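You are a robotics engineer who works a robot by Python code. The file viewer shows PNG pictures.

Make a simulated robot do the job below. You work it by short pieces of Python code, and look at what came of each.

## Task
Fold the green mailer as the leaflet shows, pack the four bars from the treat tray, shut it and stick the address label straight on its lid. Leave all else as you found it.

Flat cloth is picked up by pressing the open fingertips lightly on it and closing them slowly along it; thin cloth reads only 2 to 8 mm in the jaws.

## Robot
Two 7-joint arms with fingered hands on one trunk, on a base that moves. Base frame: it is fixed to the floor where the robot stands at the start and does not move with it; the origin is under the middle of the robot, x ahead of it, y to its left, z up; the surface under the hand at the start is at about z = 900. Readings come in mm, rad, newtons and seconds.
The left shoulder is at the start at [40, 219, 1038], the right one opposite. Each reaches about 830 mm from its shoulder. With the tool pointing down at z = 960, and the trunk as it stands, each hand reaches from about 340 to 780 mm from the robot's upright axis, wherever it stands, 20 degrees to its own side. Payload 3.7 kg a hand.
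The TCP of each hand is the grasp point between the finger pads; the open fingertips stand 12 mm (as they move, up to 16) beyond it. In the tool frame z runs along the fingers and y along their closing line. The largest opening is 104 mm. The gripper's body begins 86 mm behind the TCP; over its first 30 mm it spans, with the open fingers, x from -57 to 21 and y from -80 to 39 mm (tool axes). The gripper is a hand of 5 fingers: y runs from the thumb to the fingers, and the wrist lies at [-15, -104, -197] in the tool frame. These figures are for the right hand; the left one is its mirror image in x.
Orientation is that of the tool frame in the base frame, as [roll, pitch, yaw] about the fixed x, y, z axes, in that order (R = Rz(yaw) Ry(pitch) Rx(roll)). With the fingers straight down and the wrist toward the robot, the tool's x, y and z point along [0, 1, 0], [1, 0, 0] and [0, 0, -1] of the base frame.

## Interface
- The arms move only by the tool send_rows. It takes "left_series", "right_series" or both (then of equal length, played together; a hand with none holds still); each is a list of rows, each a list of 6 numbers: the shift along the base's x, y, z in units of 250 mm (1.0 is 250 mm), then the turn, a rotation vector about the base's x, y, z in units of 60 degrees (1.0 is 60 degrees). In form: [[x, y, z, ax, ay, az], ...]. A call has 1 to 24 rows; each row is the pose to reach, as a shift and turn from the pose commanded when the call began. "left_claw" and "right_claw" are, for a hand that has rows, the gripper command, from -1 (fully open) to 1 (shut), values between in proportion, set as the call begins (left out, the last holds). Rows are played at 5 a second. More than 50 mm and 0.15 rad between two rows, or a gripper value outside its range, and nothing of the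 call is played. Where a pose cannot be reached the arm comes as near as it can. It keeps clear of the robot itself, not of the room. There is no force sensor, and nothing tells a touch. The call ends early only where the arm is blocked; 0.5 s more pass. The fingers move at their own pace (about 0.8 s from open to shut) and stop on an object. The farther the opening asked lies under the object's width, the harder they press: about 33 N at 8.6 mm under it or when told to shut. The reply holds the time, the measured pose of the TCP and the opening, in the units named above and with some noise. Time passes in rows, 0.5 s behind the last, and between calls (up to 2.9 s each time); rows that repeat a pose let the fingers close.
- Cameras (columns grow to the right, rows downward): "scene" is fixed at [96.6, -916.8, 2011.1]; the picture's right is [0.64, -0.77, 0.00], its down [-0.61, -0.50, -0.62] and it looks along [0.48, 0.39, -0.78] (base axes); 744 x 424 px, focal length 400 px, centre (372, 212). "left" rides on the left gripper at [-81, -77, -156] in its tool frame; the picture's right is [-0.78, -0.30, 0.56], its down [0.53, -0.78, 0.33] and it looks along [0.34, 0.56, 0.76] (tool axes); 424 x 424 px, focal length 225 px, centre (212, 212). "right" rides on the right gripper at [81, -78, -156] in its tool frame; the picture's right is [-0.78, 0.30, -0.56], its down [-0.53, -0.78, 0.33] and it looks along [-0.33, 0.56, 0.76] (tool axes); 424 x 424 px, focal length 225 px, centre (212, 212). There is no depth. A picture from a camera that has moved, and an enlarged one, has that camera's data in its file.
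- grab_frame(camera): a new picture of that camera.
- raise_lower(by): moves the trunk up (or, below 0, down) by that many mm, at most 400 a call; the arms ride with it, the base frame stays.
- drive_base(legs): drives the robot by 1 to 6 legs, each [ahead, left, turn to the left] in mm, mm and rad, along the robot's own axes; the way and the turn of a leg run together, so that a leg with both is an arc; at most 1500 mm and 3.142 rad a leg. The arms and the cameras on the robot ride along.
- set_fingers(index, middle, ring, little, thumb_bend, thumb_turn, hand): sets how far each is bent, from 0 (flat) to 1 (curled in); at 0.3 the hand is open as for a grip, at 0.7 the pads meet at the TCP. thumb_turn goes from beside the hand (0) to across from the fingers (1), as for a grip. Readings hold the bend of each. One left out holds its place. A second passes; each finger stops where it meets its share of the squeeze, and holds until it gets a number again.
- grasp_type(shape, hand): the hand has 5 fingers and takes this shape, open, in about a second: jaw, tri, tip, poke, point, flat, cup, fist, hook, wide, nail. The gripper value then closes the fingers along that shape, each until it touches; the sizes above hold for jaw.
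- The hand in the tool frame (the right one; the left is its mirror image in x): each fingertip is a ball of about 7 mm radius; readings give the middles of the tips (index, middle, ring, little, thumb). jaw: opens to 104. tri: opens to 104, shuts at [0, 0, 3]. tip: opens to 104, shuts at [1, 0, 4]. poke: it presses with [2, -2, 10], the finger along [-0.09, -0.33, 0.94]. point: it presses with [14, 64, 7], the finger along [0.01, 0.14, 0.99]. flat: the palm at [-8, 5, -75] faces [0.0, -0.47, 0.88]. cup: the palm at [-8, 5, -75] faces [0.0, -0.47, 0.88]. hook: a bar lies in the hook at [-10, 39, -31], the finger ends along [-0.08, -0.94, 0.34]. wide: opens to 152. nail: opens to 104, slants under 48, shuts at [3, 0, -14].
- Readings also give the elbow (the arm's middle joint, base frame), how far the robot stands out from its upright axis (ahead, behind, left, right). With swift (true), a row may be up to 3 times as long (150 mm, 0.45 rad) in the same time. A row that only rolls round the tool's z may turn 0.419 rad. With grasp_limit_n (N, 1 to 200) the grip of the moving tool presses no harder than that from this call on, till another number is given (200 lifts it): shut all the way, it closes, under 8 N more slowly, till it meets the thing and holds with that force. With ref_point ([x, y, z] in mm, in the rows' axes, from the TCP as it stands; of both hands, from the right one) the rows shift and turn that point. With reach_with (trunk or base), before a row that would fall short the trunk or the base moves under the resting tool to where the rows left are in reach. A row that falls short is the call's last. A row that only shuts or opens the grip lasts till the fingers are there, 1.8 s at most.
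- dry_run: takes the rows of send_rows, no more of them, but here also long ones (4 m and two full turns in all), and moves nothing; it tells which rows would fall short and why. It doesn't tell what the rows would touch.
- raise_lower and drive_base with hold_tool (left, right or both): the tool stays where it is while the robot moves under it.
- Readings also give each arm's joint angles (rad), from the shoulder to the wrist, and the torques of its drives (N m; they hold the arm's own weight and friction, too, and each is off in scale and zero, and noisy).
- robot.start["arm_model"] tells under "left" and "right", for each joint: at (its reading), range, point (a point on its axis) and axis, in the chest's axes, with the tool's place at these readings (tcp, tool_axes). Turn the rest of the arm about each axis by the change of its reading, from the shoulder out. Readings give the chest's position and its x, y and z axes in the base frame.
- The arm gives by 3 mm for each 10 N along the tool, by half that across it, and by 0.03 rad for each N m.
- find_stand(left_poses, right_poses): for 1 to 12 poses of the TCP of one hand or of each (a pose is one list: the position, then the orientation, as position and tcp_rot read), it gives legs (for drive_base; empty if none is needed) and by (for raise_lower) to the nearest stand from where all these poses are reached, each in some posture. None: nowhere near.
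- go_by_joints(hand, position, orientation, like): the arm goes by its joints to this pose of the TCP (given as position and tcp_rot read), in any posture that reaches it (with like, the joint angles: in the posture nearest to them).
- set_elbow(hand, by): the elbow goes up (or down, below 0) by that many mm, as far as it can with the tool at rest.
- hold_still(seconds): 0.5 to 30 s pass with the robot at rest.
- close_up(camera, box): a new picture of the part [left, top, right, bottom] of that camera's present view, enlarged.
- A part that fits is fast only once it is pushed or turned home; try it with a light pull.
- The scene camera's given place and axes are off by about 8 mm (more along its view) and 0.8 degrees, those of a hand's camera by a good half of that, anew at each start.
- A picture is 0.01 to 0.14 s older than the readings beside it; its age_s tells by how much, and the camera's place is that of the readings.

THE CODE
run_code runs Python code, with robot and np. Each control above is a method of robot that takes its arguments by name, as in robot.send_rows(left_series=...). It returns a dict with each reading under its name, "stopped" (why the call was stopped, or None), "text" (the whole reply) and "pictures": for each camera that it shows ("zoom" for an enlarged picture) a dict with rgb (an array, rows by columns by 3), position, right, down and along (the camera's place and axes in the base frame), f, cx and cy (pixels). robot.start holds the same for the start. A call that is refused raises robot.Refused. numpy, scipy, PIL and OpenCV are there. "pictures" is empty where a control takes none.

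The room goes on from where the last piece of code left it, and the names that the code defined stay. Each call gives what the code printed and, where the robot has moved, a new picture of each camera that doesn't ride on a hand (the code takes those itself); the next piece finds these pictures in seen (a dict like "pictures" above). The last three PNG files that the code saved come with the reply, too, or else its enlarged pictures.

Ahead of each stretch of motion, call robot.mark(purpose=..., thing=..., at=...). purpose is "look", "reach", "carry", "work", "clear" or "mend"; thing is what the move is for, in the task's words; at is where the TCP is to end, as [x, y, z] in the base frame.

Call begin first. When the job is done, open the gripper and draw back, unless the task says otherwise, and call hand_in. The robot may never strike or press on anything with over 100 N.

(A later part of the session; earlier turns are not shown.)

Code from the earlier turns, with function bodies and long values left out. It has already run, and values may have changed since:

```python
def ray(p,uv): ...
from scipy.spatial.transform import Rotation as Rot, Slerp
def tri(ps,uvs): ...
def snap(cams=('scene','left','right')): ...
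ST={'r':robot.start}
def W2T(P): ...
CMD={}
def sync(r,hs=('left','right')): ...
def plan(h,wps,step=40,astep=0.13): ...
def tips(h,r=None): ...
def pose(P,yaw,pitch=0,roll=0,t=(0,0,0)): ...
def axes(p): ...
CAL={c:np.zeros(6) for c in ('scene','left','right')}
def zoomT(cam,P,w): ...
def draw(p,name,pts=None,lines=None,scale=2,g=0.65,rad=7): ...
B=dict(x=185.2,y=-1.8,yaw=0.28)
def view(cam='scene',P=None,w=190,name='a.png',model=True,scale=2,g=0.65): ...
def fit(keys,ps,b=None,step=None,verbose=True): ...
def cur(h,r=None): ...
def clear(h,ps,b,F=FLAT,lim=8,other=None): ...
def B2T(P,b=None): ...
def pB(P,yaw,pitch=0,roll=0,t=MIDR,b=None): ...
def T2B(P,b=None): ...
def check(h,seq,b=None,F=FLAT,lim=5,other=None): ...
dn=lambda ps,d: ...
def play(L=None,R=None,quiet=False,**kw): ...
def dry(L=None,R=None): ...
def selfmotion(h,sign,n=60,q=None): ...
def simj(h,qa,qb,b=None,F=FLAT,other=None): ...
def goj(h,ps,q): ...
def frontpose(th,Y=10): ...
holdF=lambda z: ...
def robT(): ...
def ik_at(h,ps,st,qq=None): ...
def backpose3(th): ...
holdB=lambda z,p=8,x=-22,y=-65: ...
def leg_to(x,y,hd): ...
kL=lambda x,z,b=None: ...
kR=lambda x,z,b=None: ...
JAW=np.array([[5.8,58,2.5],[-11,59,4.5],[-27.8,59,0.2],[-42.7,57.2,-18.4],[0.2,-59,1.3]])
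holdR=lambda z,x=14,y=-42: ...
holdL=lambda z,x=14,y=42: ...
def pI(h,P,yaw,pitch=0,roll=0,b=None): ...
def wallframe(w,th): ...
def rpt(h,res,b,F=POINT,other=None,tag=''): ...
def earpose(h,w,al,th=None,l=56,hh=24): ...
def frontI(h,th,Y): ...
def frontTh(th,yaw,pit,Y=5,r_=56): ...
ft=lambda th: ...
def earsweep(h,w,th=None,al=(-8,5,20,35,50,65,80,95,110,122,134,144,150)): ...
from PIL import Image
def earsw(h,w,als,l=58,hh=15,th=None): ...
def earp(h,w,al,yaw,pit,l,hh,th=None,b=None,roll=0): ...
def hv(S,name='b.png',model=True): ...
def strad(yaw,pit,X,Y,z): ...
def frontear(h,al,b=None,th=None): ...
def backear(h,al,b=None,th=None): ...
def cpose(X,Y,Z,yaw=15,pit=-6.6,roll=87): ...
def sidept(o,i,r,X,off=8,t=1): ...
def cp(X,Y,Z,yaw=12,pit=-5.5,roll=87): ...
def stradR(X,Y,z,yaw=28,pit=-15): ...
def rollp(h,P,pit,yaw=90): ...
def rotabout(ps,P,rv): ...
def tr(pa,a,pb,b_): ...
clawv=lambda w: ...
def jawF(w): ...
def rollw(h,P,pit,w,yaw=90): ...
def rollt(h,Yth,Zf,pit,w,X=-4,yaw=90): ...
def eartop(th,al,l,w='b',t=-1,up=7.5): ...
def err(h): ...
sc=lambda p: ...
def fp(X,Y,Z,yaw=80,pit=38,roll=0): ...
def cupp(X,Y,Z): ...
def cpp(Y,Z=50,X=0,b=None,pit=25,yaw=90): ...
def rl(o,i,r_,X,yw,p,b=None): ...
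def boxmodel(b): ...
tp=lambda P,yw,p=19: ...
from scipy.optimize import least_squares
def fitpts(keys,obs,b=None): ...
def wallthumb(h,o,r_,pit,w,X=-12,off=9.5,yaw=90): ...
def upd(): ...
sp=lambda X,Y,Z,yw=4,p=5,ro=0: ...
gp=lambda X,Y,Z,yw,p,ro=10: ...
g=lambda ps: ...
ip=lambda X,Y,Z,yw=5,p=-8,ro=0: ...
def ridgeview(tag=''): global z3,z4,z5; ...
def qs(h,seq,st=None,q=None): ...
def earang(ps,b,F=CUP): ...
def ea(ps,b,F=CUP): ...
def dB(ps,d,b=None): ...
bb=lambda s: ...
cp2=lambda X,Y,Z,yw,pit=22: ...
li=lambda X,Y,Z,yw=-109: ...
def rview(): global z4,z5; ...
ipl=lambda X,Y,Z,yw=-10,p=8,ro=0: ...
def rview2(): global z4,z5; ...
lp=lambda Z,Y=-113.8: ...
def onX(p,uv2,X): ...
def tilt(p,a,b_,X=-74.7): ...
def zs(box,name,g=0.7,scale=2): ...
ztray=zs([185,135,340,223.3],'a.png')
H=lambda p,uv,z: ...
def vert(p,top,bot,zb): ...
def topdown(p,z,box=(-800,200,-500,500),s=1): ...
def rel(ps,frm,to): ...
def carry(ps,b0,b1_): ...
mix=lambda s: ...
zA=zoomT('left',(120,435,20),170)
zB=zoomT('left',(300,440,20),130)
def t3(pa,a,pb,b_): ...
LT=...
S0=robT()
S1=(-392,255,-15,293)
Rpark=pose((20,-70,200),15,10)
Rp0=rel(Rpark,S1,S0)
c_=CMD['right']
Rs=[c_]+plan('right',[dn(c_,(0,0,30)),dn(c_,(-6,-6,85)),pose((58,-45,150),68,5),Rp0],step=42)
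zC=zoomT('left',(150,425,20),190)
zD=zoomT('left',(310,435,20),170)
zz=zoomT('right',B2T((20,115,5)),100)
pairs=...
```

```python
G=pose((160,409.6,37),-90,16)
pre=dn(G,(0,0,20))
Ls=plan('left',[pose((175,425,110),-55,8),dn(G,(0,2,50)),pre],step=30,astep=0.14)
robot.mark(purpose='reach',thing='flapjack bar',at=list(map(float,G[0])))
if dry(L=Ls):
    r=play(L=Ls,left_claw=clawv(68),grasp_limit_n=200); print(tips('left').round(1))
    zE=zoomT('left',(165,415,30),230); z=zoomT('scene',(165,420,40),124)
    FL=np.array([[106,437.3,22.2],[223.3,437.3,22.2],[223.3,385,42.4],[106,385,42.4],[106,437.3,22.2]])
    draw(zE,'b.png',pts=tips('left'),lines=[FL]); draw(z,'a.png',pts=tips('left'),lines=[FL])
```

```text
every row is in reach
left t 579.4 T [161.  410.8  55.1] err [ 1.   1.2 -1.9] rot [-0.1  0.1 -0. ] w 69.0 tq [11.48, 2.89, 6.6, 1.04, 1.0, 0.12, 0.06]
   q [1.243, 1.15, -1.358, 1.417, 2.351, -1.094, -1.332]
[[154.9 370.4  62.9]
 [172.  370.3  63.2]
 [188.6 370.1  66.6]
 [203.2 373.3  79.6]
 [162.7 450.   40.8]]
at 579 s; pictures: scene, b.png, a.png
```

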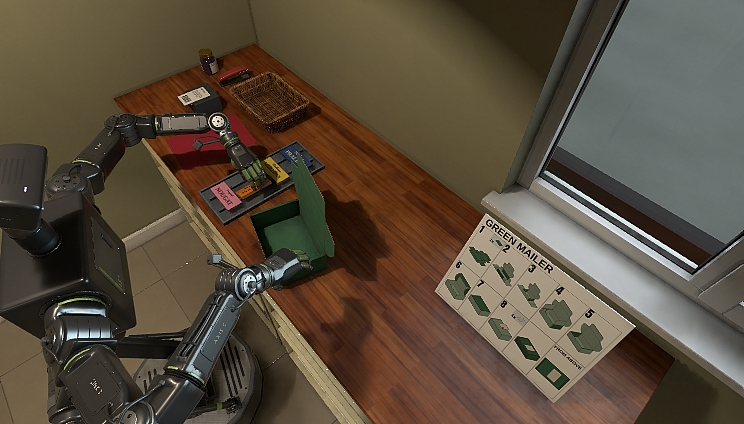

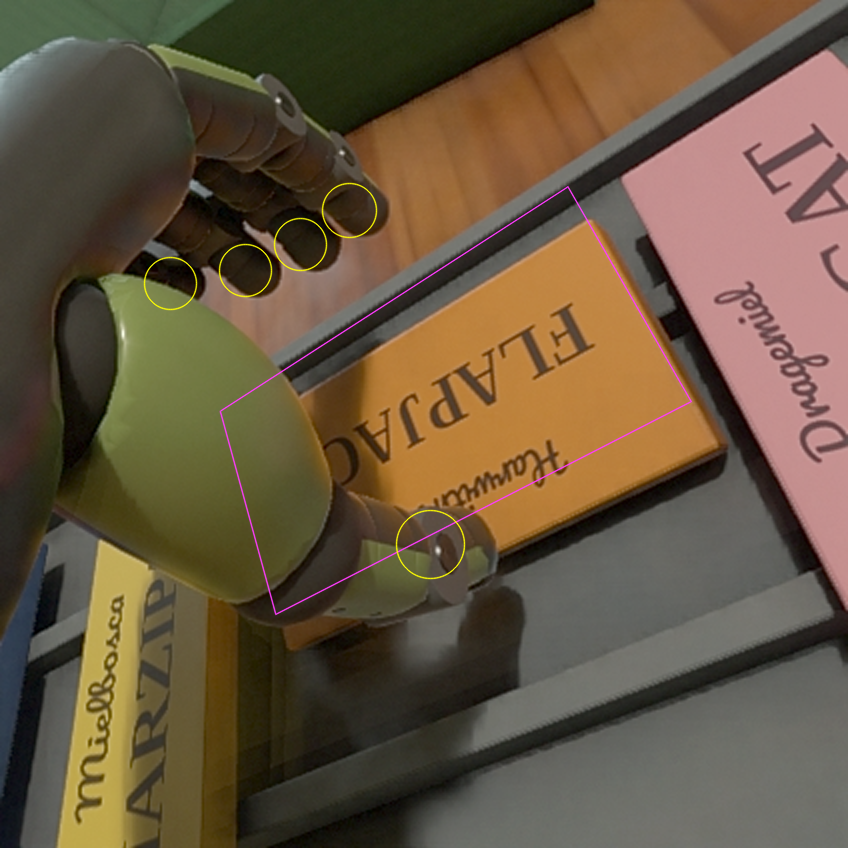

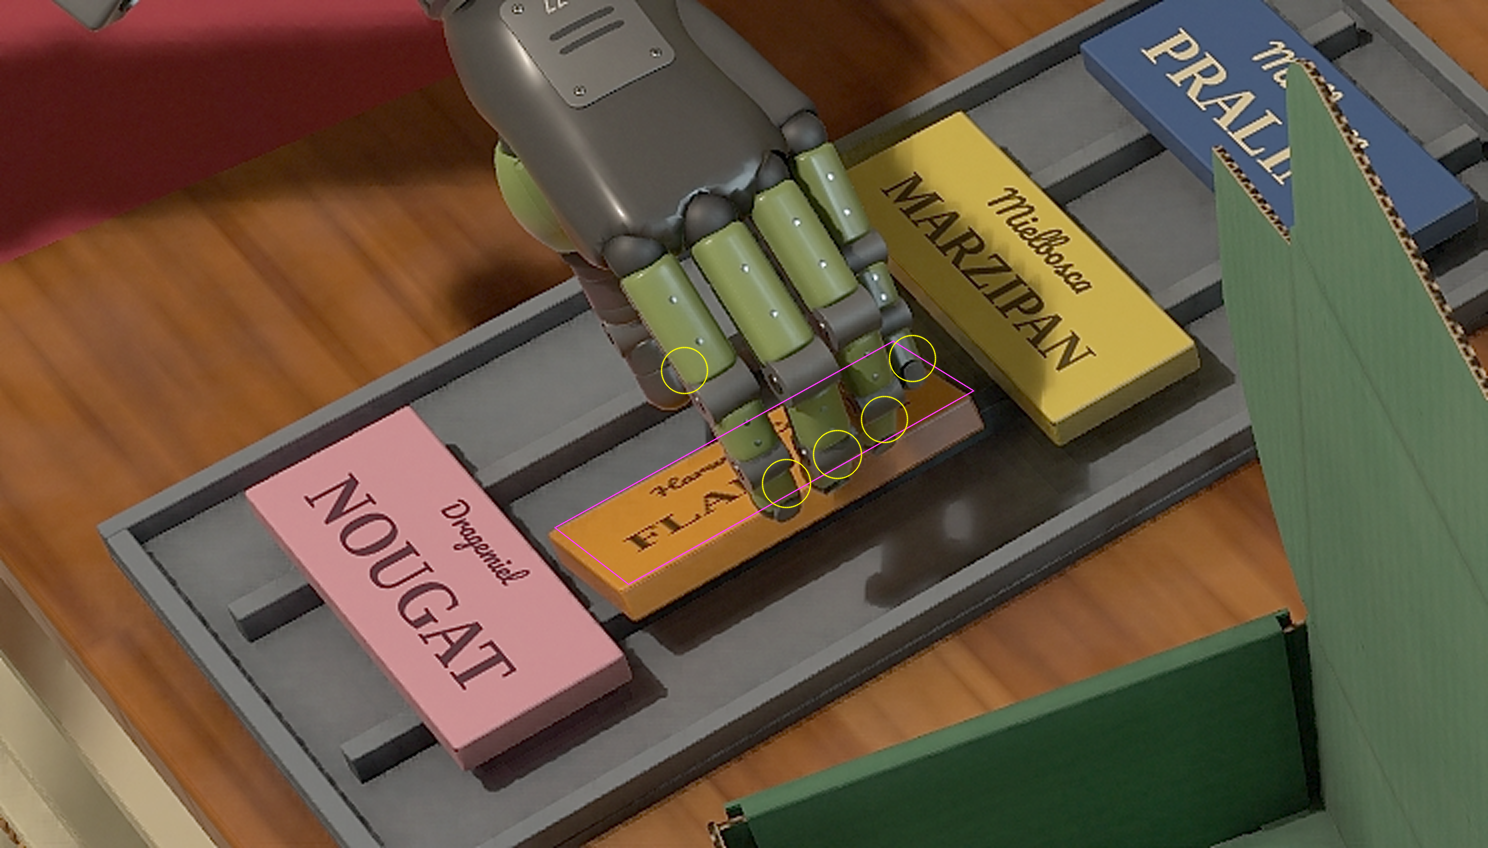

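```python
print(CAL)
for nm,obs in (('low near',[(zE,(722,445)),(zA,(412,464)),(zC,(479,665)),(ztray,(486,551))]),('high near',[(zE,(591,219)),(zA,(583,390)),(zC,(727,604)),(ztray,(546,595))]),('noug far right',[(zE,(622,178)),(zA,(652,431)),(ztray,(552,653))])):
    for sub in ([0,1],[0,2],[0,3],list(range(len(obs)))):
        if max(sub)<len(obs):
            X,e=tri([obs[i][0] for i in sub],[np.array(obs[i][1])/2 for i in sub]); print(nm,sub,X.round(1),e)
```

```text
{'scene': array([ 4.49, -2.36,  4.52,  0.02,  0.43, -0.74]), 'left': array([ 5.04,  1.47,  0.14, -0.46, -0.1 ,  0.13]), 'right': array([ 1.31, -0.99, -0.1 ,  0.05, -0.01, -0.81])}
low near [0, 1] [108.8 442.2  12.8] [3.0, 3.0]
low near [0, 2] [105.6 442.    9.9] [0.9, 0.9]
low near [0, 3] [105.6 444.   13.1] [0.3, 0.3]
low near [0, 1, 2, 3] [106.5 441.7  14.6] [2.7, 4.2, 1.9, 1.8]
high near [0, 1] [109.  387.2  33.1] [2.9, 2.9]
high near [0, 2] [105.3 388.   32.3] [1.2, 1.2]
high near [0, 3] [105.8 390.7  34.6] [0.1, 0.1]
high near [0, 1, 2, 3] [106.4 387.9  36. ] [2.9, 4.3, 1.9, 1.6]
noug far right [0, 1] [ 98.6 373.   24.8] [2.6, 2.6]
noug far right [0, 2] [ 96.1 374.3  24.1] [0.2, 0.2]
noug far right [0, 1, 2] [ 97.5 373.3  25.3] [1.9, 3.5, 1.9]
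at 579 s; pictures: none, as the robot has not moved
```

```python
PT={ 'fl_ln':[(zE,(722,445)),(zA,(412,464)),(zC,(479,665)),(ztray,(486,551))],
 'fl_hn':[(zE,(591,219)),(zA,(583,390)),(zC,(727,604)),(ztray,(546,595))],
 'fl_lf':[(zA,(426,137)),(zC,(235,168)),(ztray,(763,400)),(zE,(283,641))],
 'fl_hf':[(zA,(574,28)),(zC,(388,52)),(ztray,(819,440))],
 'n0':[(zA,(190,677)),(ztray,(243,512))],'n1':[(zA,(208,510)),(zC,(232,808)),(ztray,(377,447))],'n2':[(zE,(622,178)),(zA,(652,431)),(ztray,(552,653))],'n3':[(zA,(659,641)),(ztray,(414,724)),(zE,(833,52))],
 'm0':[(zB,(186,646)),(zD,(298,740)),(ztray,(705,265))],'m1':[(zB,(205,501)),(zD,(249,582)),(ztray,(816,211))],'m2':[(zB,(705,273)),(zD,(648,320)),(ztray,(1007,402))],'m3':[(zB,(714,443)),(zD,(755,477)),(ztray,(894,461))],
 'p0':[(zB,(213,382)),(zD,(205,462)),(ztray,(912,155))],'p1':[(zB,(229,243)),(ztray,(1031,97))],'p2':[(zD,(494,76)),(ztray,(1229,283))],'p3':[(zB,(717,129)),(zD,(577,195)),(ztray,(1110,347))]}
def adj(p,c,dT=(0,0,0)):
    A=axes(p); q=dict(p); q['position']=p['position']+A@c[:3]+dT; q['right'],q['down'],q['along']=(A@Rot.from_rotvec(c[3:]/57.3).as_matrix()).T; return q
names=list(PT)
X0_=np.array([tri([o[0] for o in PT[k]],[np.array(o[1])/2 for o in PT[k]])[0] for k in names])
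def fba(x,sd):
    cl,cs,dT=x[:6],x[6:12],np.r_[x[12:14],0]; X=x[14:].reshape(-1,3); out=[]
    for k,P in zip(names,X):
        for p,uv in PT[k]:
            q=adj(p,cl,dT if (p is zA or p is zB) else np.zeros(3)) if p['cam']=='left' else adj(p,cs)
            d=ray(q,np.array(uv)/2); d/=np.linalg.norm(d); v=P-q['position']; out+=list((v-d*(v@d))/0.7)
    for a in 'nmp':
        zz=X[[names.index(a+str(i)) for i in range(4)],2]; out+=list((zz-zz.mean())/0.3)
    out+=list((cl+CAL['left']*0.5)/[3,3,3,0.3,0.3,0.3])+list(cs/[2,2,3,0.12,0.12,0.12])+list(dT[:2]/sd)
    return np.array(out)
for sd in (0.01,4):
    s=least_squares(fba,np.r_[np.zeros(14),X0_.ravel()],args=(sd,)); print(sd,round(s.cost,1),s.x[:14].round(2)); XB=s.x[14:].reshape(-1,3)
    print({k:v.round(1).tolist() for k,v in zip(names,XB)})
```

```text
0.01 26.5 [-4.74 -0.65  1.98  0.05 -0.    0.06 -0.95 -2.73  4.21  0.11  0.04  0.04 -0.   -0.  ]
{'fl_ln': [109.1, 443.5, 19.9], 'fl_hn': [109.0, 390.7, 40.3], 'fl_lf': [227.0, 441.5, 21.6], 'fl_hf': [225.4, 389.3, 42.4], 'n0': [47.5, 508.1, 30.5], 'n1': [100.9, 506.0, 30.5], 'n2': [99.7, 375.6, 30.3], 'n3': [45.6, 377.3, 30.4], 'm0': [245.9, 507.1, 32.1], 'm1': [295.7, 505.2, 32.1], 'm2': [294.2, 371.2, 31.9], 'm3': [243.7, 372.0, 31.9], 'p0': [342.0, 506.4, 32.2], 'p1': [398.7, 505.5, 32.2], 'p2': [396.2, 366.8, 32.0], 'p3': [340.1, 367.7, 32.1]}
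4 20.9 [-2.9   0.14  2.57  0.14  0.18 -0.06  0.02 -1.06  0.    0.05  0.09 -0.05 -2.96 -0.34]
{'fl_ln': [108.0, 442.4, 15.4], 'fl_hn': [107.9, 389.1, 36.4], 'fl_lf': [226.9, 440.4, 17.3], 'fl_hf': [225.0, 387.5, 38.9], 'n0': [45.9, 507.1, 26.4], 'n1': [99.7, 505.0, 26.4], 'n2': [98.5, 373.9, 26.3], 'n3': [43.9, 375.6, 26.4], 'm0': [245.3, 505.9, 28.6], 'm1': [295.4, 503.9, 28.7], 'm2': [294.1, 369.3, 28.5], 'm3': [243.3, 370.1, 28.5], 'p0': [341.6, 504.8, 29.3], 'p1': [398.4, 503.9, 29.2], 'p2': [396.3, 364.9, 29.1], 'p3': [340.0, 365.7, 29.1]}
at 579 s; pictures: none, as the robot has not moved
```

```python
CAL['left']=CAL['left']+np.array([-3.7,-0.2,2.2,0.1,0.1,0]); 
G=pose((161,412.6,32),-90,16)
r=play(L=[dn(G,(0,0,16)),dn(G,(0,0,8)),dn(G,(0,0,3)),G]); print(tips('left').round(1))
zE2=zoomT('left',(160,420,20),200); z=zoomT('scene',(165,420,40),124)
FL=np.array([[108.5,442.5,17.5],[226.5,441,18.5],[225,388.3,39.5],[108.5,389.7,38],[108.5,442.5,17.5]])
draw(zE2,'b.png',pts=tips('left'),lines=[FL]); draw(z,'a.png',pts=tips('left'),lines=[FL])
```

```text
left t 580.5 T [161.7 415.3  32.1] err [0.7 2.7 0.1] rot [-0.1  0.2 -0.1] w 69.0 tq [11.46, 3.05, 6.77, 0.94, 1.0, 0.12, 0.06]
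   q [1.222, 1.14, -1.401, 1.386, 2.384, -1.066, -1.401]
[[155.6 374.9  39.9]
 [172.7 374.9  40.2]
 [189.3 374.6  43.5]
 [203.9 377.9  56.6]
 [163.4 454.6  17.8]]
at 581 s; pictures: scene, b.png, a.png
```

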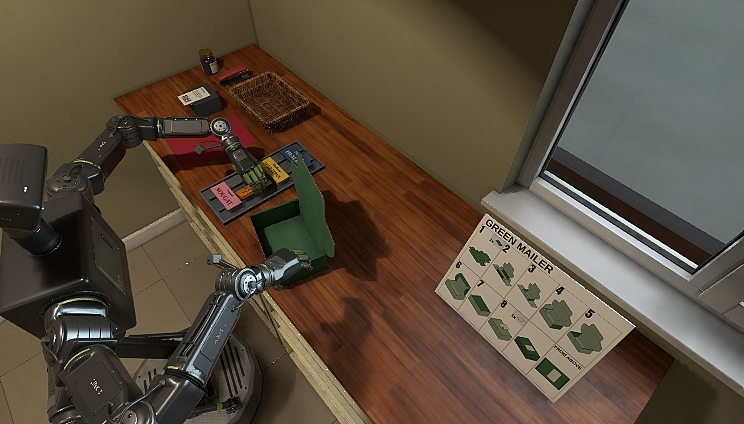

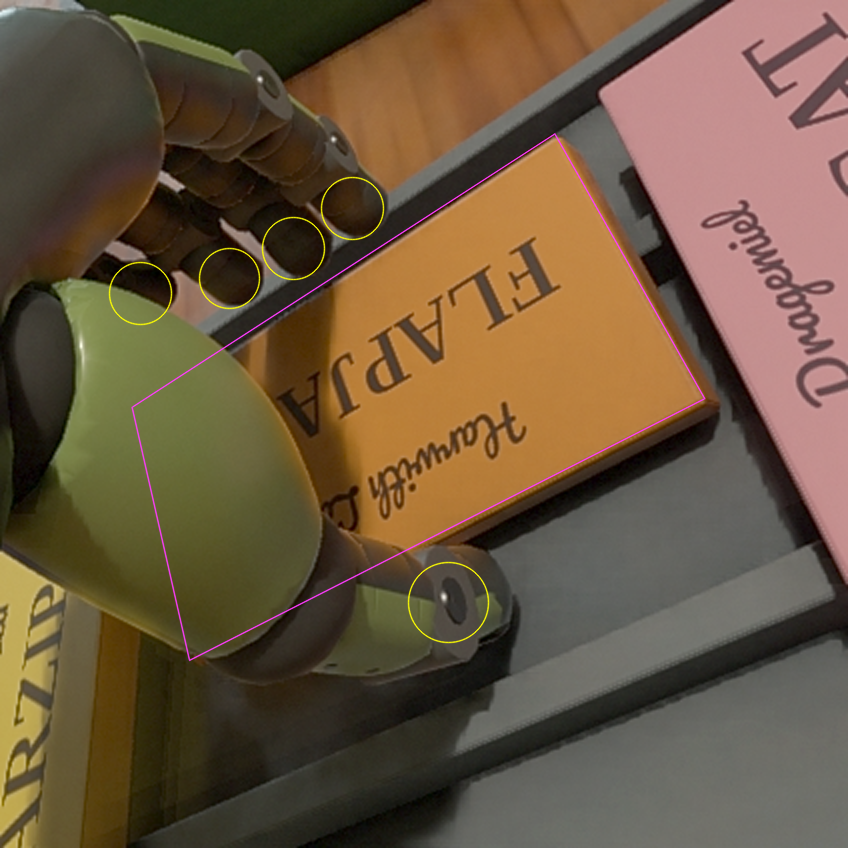

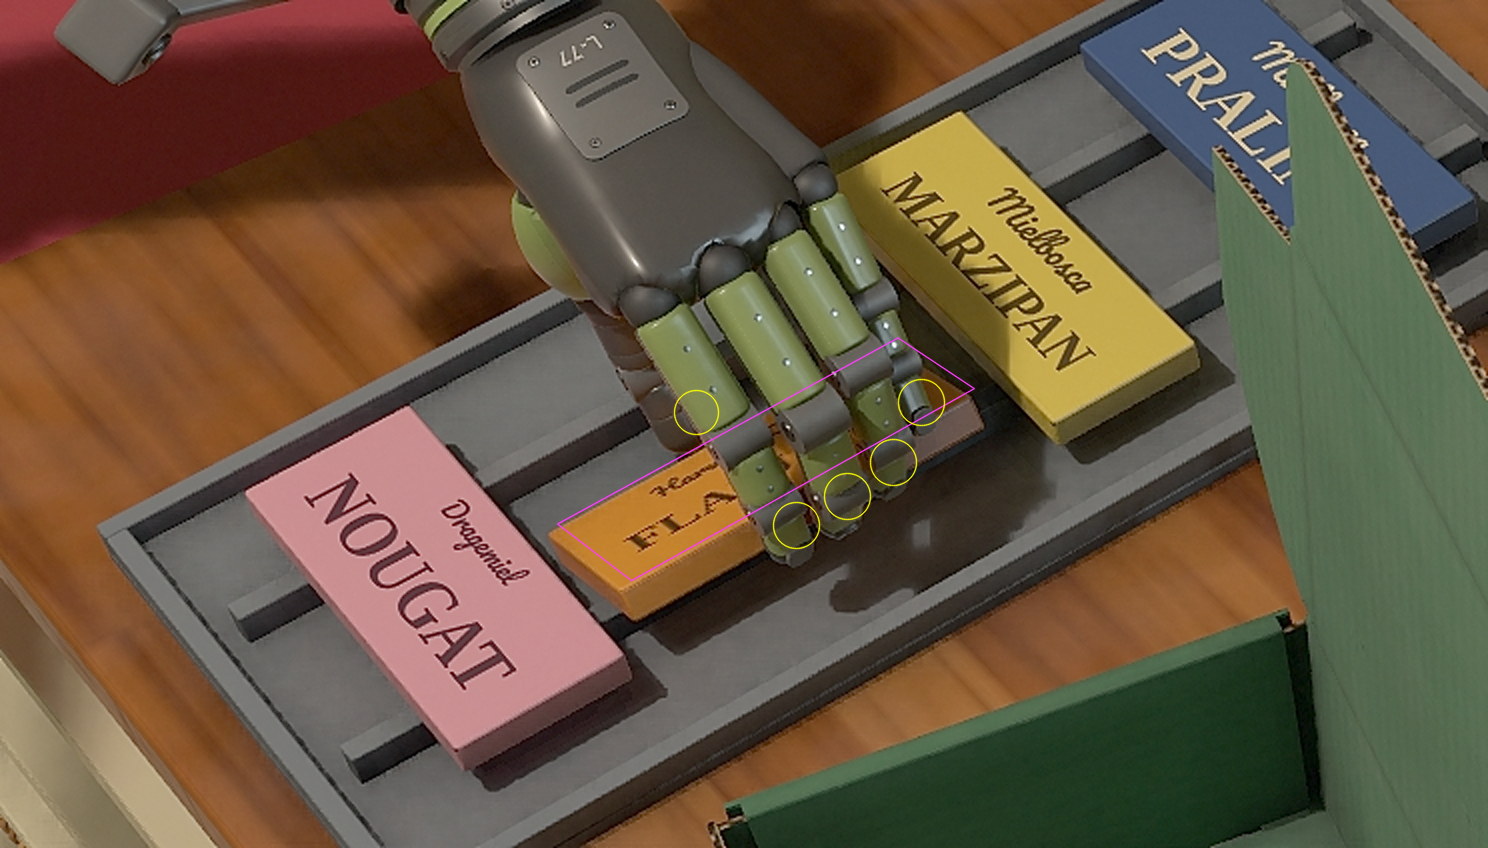

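```python
G=pose((161,411,28.5),-90,16)
r=play(L=[G]); print(tips('left').round(1)[[1,4]])
r=play(L=[G]*3,left_claw=1,grasp_limit_n=15); print(tips('left').round(1))
zE2=zoomT('left',(160,420,20),200); draw(zE2,'b.png',pts=tips('left'),lines=[FL])
```

```text
left t 581.2 T [161.4 412.7  29.9] err [0.4 1.7 1.4] rot [-0.1  0.  -0. ] w 69.0 tq [10.43, 2.54, 5.26, 0.78, 0.51, 0.07, 0.14]
   q [1.218, 1.136, -1.401, 1.386, 2.379, -1.059, -1.398]
[[172.4 372.2  38. ]
 [163.1 451.9  15.6]]
left t 582.7 T [161.6 412.3  29.6] err [0.6 1.3 1.1] rot [-0.1  0.1 -0.1] w 51.0 tq [10.14, 3.12, 5.9, 1.37, 0.91, -0.02, 0.08]
   q [1.216, 1.134, -1.401, 1.384, 2.381, -1.059, -1.403]
[[155.7 381.3  34. ]
 [172.4 380.4  35.4]
 [188.5 381.1  38.5]
 [204.1 388.8  48.2]
 [161.5 447.2  15.6]]
at 583 s; pictures: scene, b.png
```

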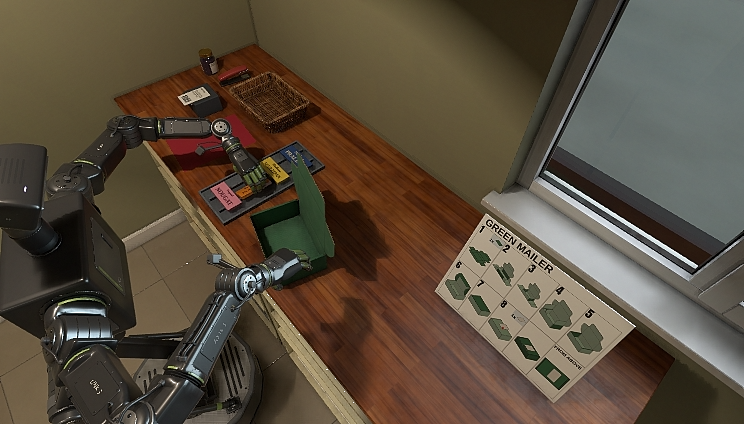

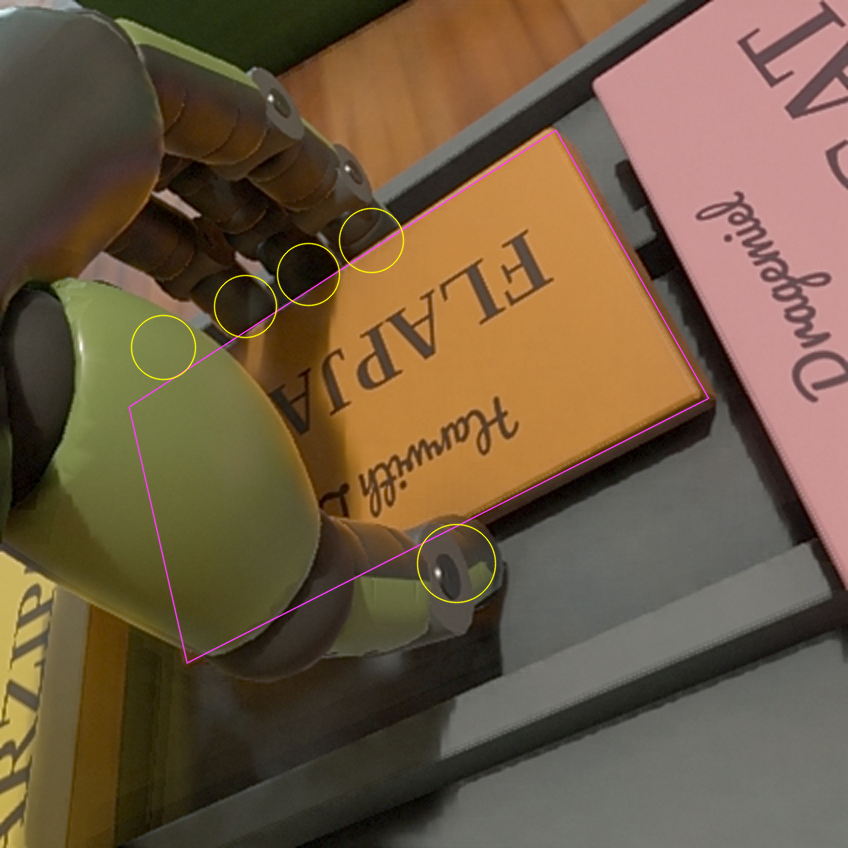

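```python
z=zoomT('scene',(B['x']+20,B['y'],80),300); fit(['x','y','yaw'],[z])
PL=lambda Z,X=4,Y=-6,p=-5:pB((X,Y,Z),0,p,0,(0,0,0))
for zz_ in (16,45): print(clear('left',PL(zz_),B,jawF(64),14))
Ls=plan('left',[dn(G,(0,0,12)),dn(G,(0,-3,45)),pose((145,360,118),-62,8),pose((128,230,128),-28,0),PL(112),PL(60)],step=45,astep=0.145)
check('left',Ls,F=jawF(56),lim=12,other=(CMD['right'],jawF(60)))
robot.mark(purpose='carry',thing='flapjack bar',at=list(map(float,PL(16)[0])))
if dry(L=Ls):
    r=play(L=Ls); S=snap(['left','right']); hv(S,'b.png'); z=view('scene',(B['x'],B['y']+60,40),200,'a.png')
    zz=zoomT('left',B2T((0,-115,5)),110); draw(zz,'c.png',g=0.4)
```

```text
fit 596 {'x': 124.4, 'y': 122.8, 'yaw': -15.2, 'tilt': 0, 'b': 86.2, 'dr': 0, 'lid': 0.2, 'f': 85, 'ebl': 89, 'ebr': 89, 'efl': 89, 'efr': 89, 'ol': 90, 'il': 180, 'or': 90, 'ir': 180, 'roll': 0}
{'base': ('middle', -4.6), 'table': ('middle', -2.0)}
{}
every row is in reach
left t 587.0 T [127.2 118.   59.4] err [ 0.5  2.  -0.6] rot [ 0.  -0.3  0. ] w 50.5 tq [16.11, 0.7, 6.53, 0.13, -0.61, 0.18, 0.12]
   q [1.588, 0.295, -1.676, 1.592, 1.028, -1.337, 1.386]
at 587 s; pictures: scene, b.png, a.png, c.png
```

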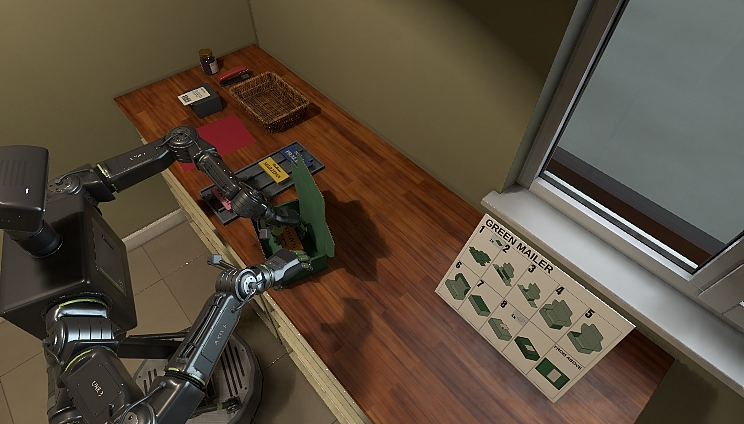

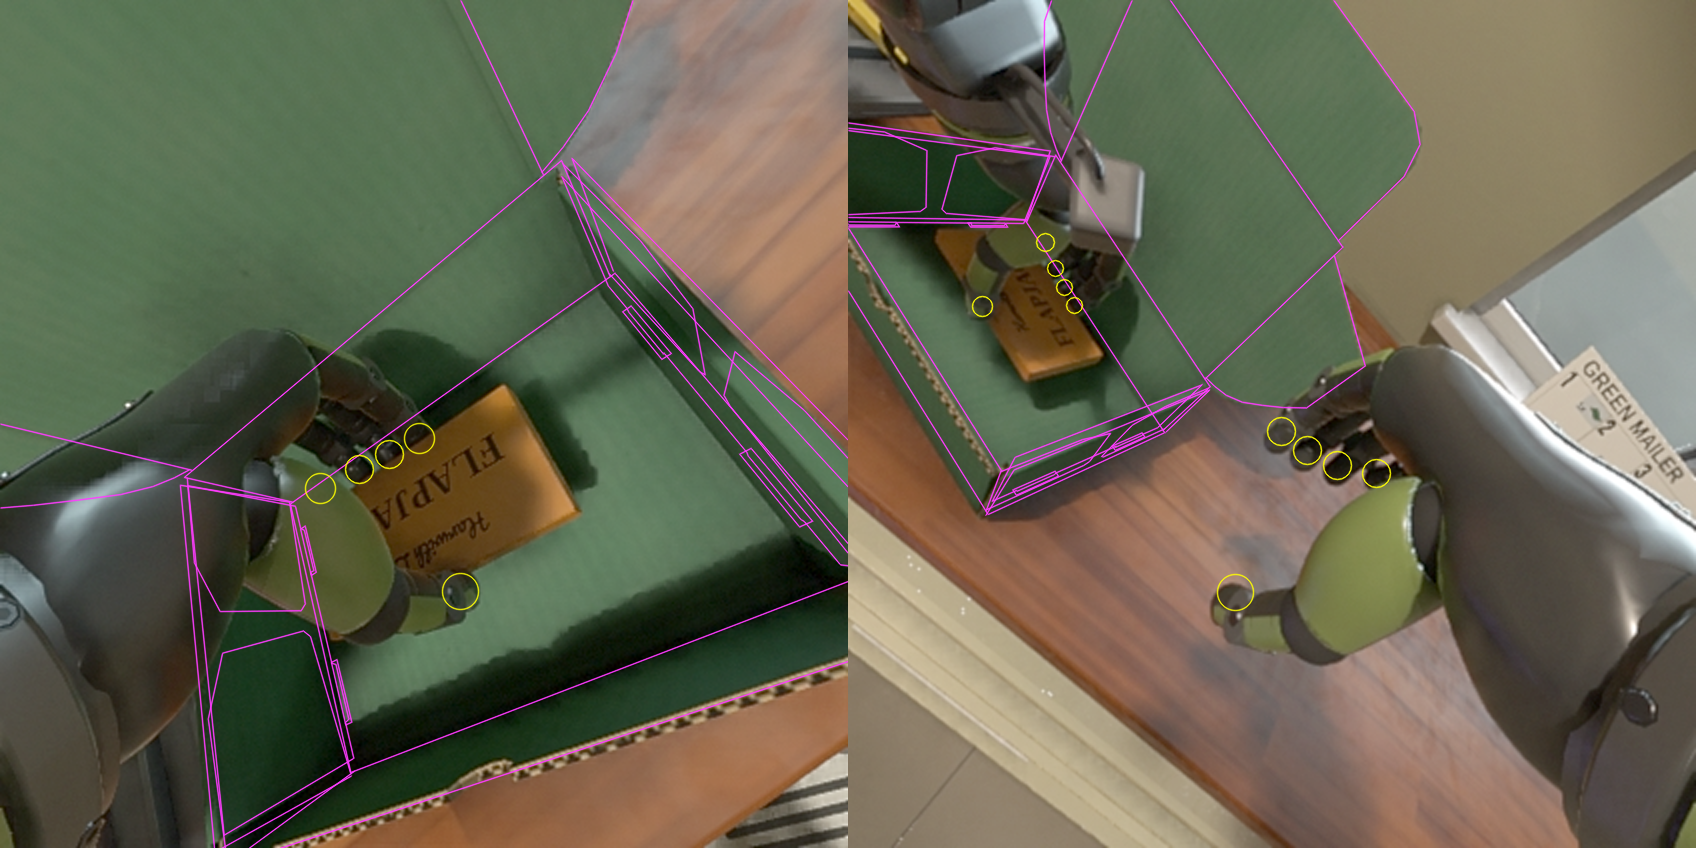

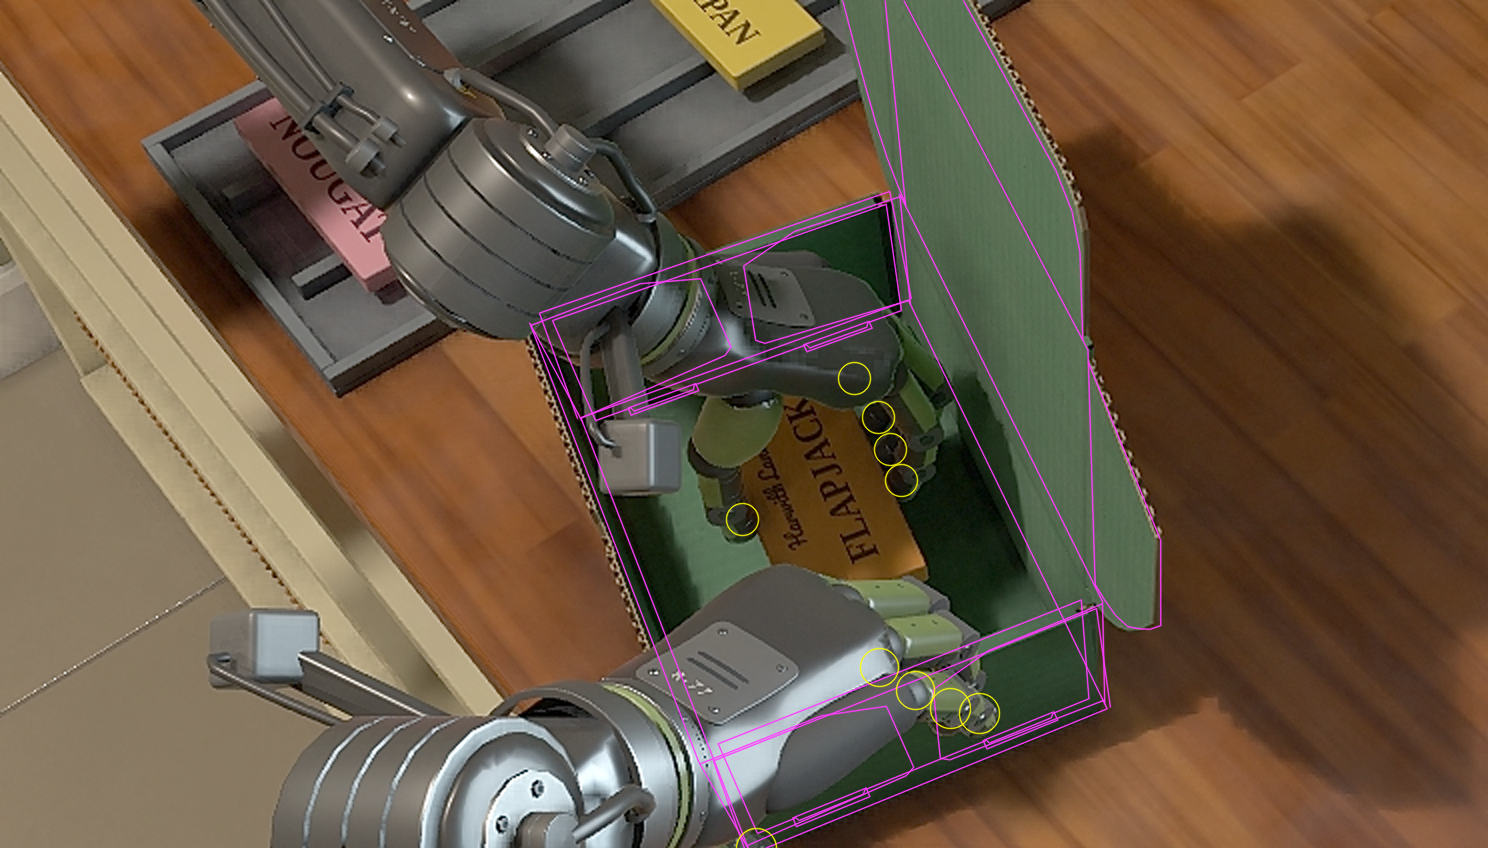

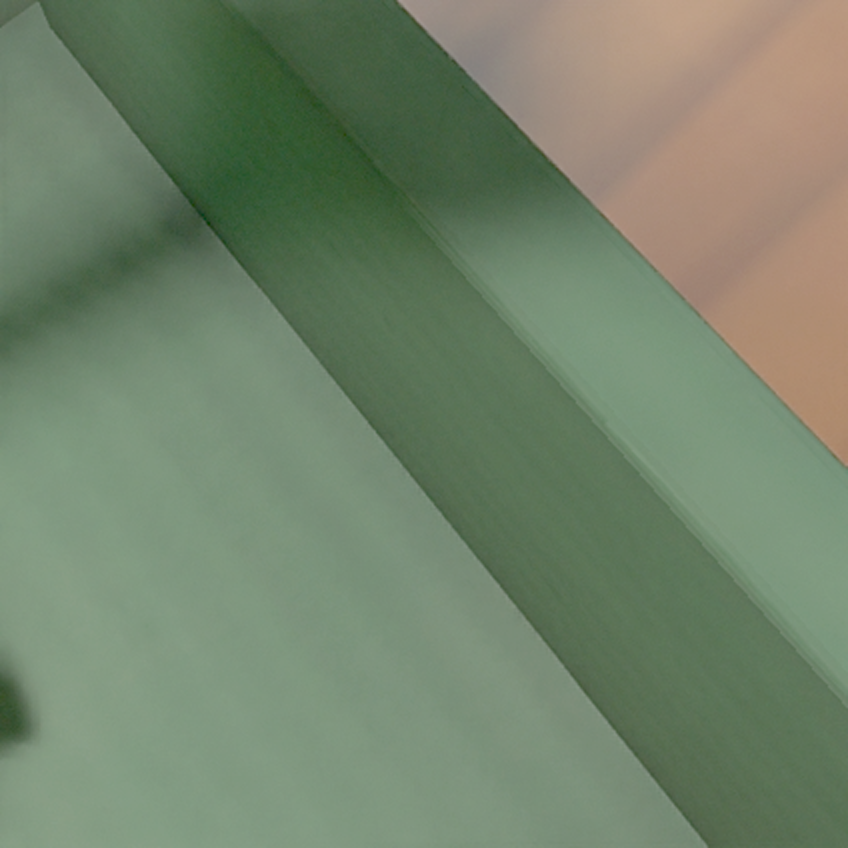

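```python
r=play(L=plan('left',[PL(30,3,-7,-3),PL(22,3,-7,-3),PL(17.5,3,-7,-3)],step=20)); print(tips('left').round(1)[:,2])
GN=pose((72.7,430,30),-0.7,0.5)
robot.mark(purpose='reach',thing='nougat bar',at=list(map(float,GN[0])))
Ls=[CMD['left']]+plan('left',[PL(40,3,-7,-2),PL(105,3,0,0),pose((105,270,122),-8,0),pose((75,410,100),-1,0),dn(GN,(0,0,24))],step=45)
check('left',Ls,F=jawF(70),lim=5)
r=play(L=Ls,left_claw=clawv(70),grasp_limit_n=15); print(tips('left').round(1))
NG=np.array([[46.7,507.6,28.5],[100.3,505.5,28.5],[99.1,374.8,28.5],[44.8,376.4,28.5],[46.7,507.6,28.5]])
zE2=zoomT('left',(72,430,25),230); draw(zE2,'b.png',pts=tips('left'),lines=[NG]); z=view('scene',(B['x'],B['y']+120,40),220,'a.png')
```

```text
left t 588.8 T [126.4 116.5  18. ] err [1.  1.2 0.5] rot [ 0.1 -0.1 -0.2] w 50.5 tq [16.8, -0.25, 6.58, 0.34, -0.54, -0.01, 0.1]
   q [1.506, 0.288, -1.723, 1.599, 0.901, -1.29, 1.454]
[12.5 13.2 16.7 28.1 16.1]
0 [125. 115.  18.] {'base': ('middle', -1.7), 'table': ('middle', 0.9)}  
left t 593.3 T [ 73.2 430.2  52.8] err [ 0.5  0.2 -1.2] rot [0.2 0.1 0. ] w 71.7 tq [7.3, -0.02, 5.32, 1.03, -0.69, -0.09, 0.19]
   q [1.573, 1.311, -1.754, 2.374, 0.784, -1.319, 1.445]
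[[115.1 424.4  49.3]
 [115.5 440.6  49.5]
 [115.2 456.3  53.2]
 [117.6 471.8  65.4]
 [ 30.  431.   49.3]]
at 593 s; pictures: scene, b.png, a.png
```

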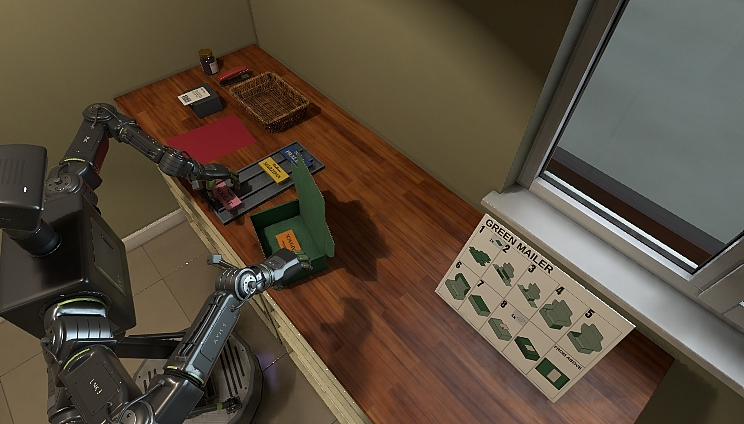

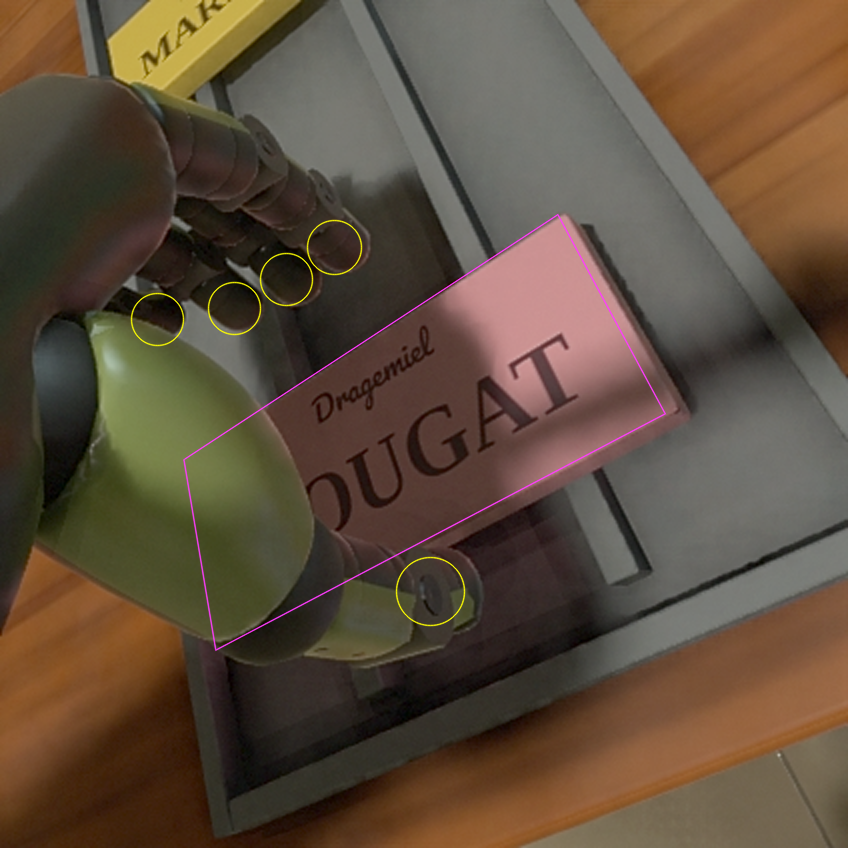

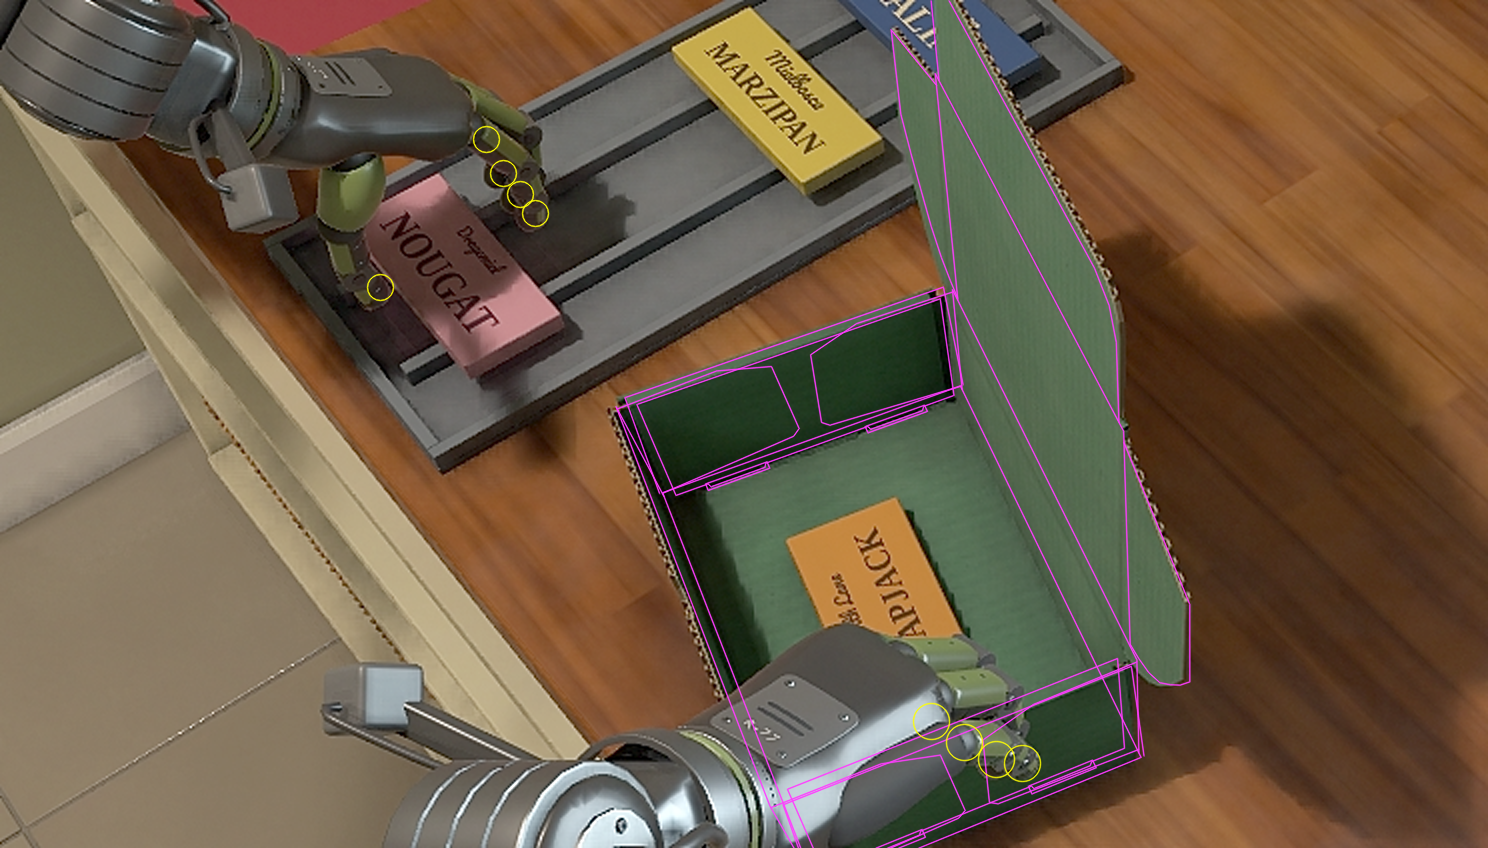

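```python
print(T2B(H(z,[(787,540),(897,497)],12)).round(1))
GN=pose((72.5,430,29.5),-0.7,0.5)
r=play(L=[dn(GN,(0,0,10)),GN]); r=play(L=[GN],left_claw=1,grasp_limit_n=15); print(tips('left').round(1))
if 46<r['left_grip_width']<57:
    robot.mark(purpose='carry',thing='nougat bar',at=list(map(float,PL(27,2,-12,0.5)[0])))
    Ls=plan('left',[dn(GN,(0,0,14)),dn(GN,(2,-8,60)),pose((88,365,116),-4,0.5),pose((110,230,122),-11,0.5),PL(105,2,-8,0.5),PL(42,2,-12,0.5)],step=45)
    r=play(L=Ls); S=snap(['left','right']); hv(S,'b.png')
```

```text
[[-32.3  60.2  12. ]
 [ 24.9  61.6  12. ]]
left t 594.1 T [ 73.2 429.8  29.7] err [ 0.7 -0.2  0.2] rot [0.2 0.1 0. ] w 71.7 tq [7.41, 0.33, 5.57, 1.66, -0.68, 0.0, 0.17]
   q [1.508, 1.3, -1.784, 2.356, 0.7, -1.281, 1.482]
left t 595.6 T [ 72.9 429.8  30.1] err [ 0.4 -0.2  0.6] rot [0.2 0.1 0. ] w 50.2 tq [7.56, 0.73, 5.18, 1.23, -0.7, -0.03, 0.2]
   q [1.508, 1.3, -1.782, 2.358, 0.702, -1.281, 1.482]
[[102.4 423.4  25.7]
 [103.5 440.   25.8]
 [103.3 456.2  30.5]
 [ 99.6 472.4  41.7]
 [ 37.1 430.7  27.1]]
left t 598.9 T [123.8 109.4  41.7] err [ 0.6 -1.3 -0.3] rot [ 0.1 -0.  -0.4] w 46.1 tq [16.66, 0.64, 6.83, 0.26, -0.71, -0.15, 0.16]
   q [1.578, 0.279, -1.742, 1.655, 0.897, -1.312, 1.513]
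at 599 s; pictures: scene, b.png
```

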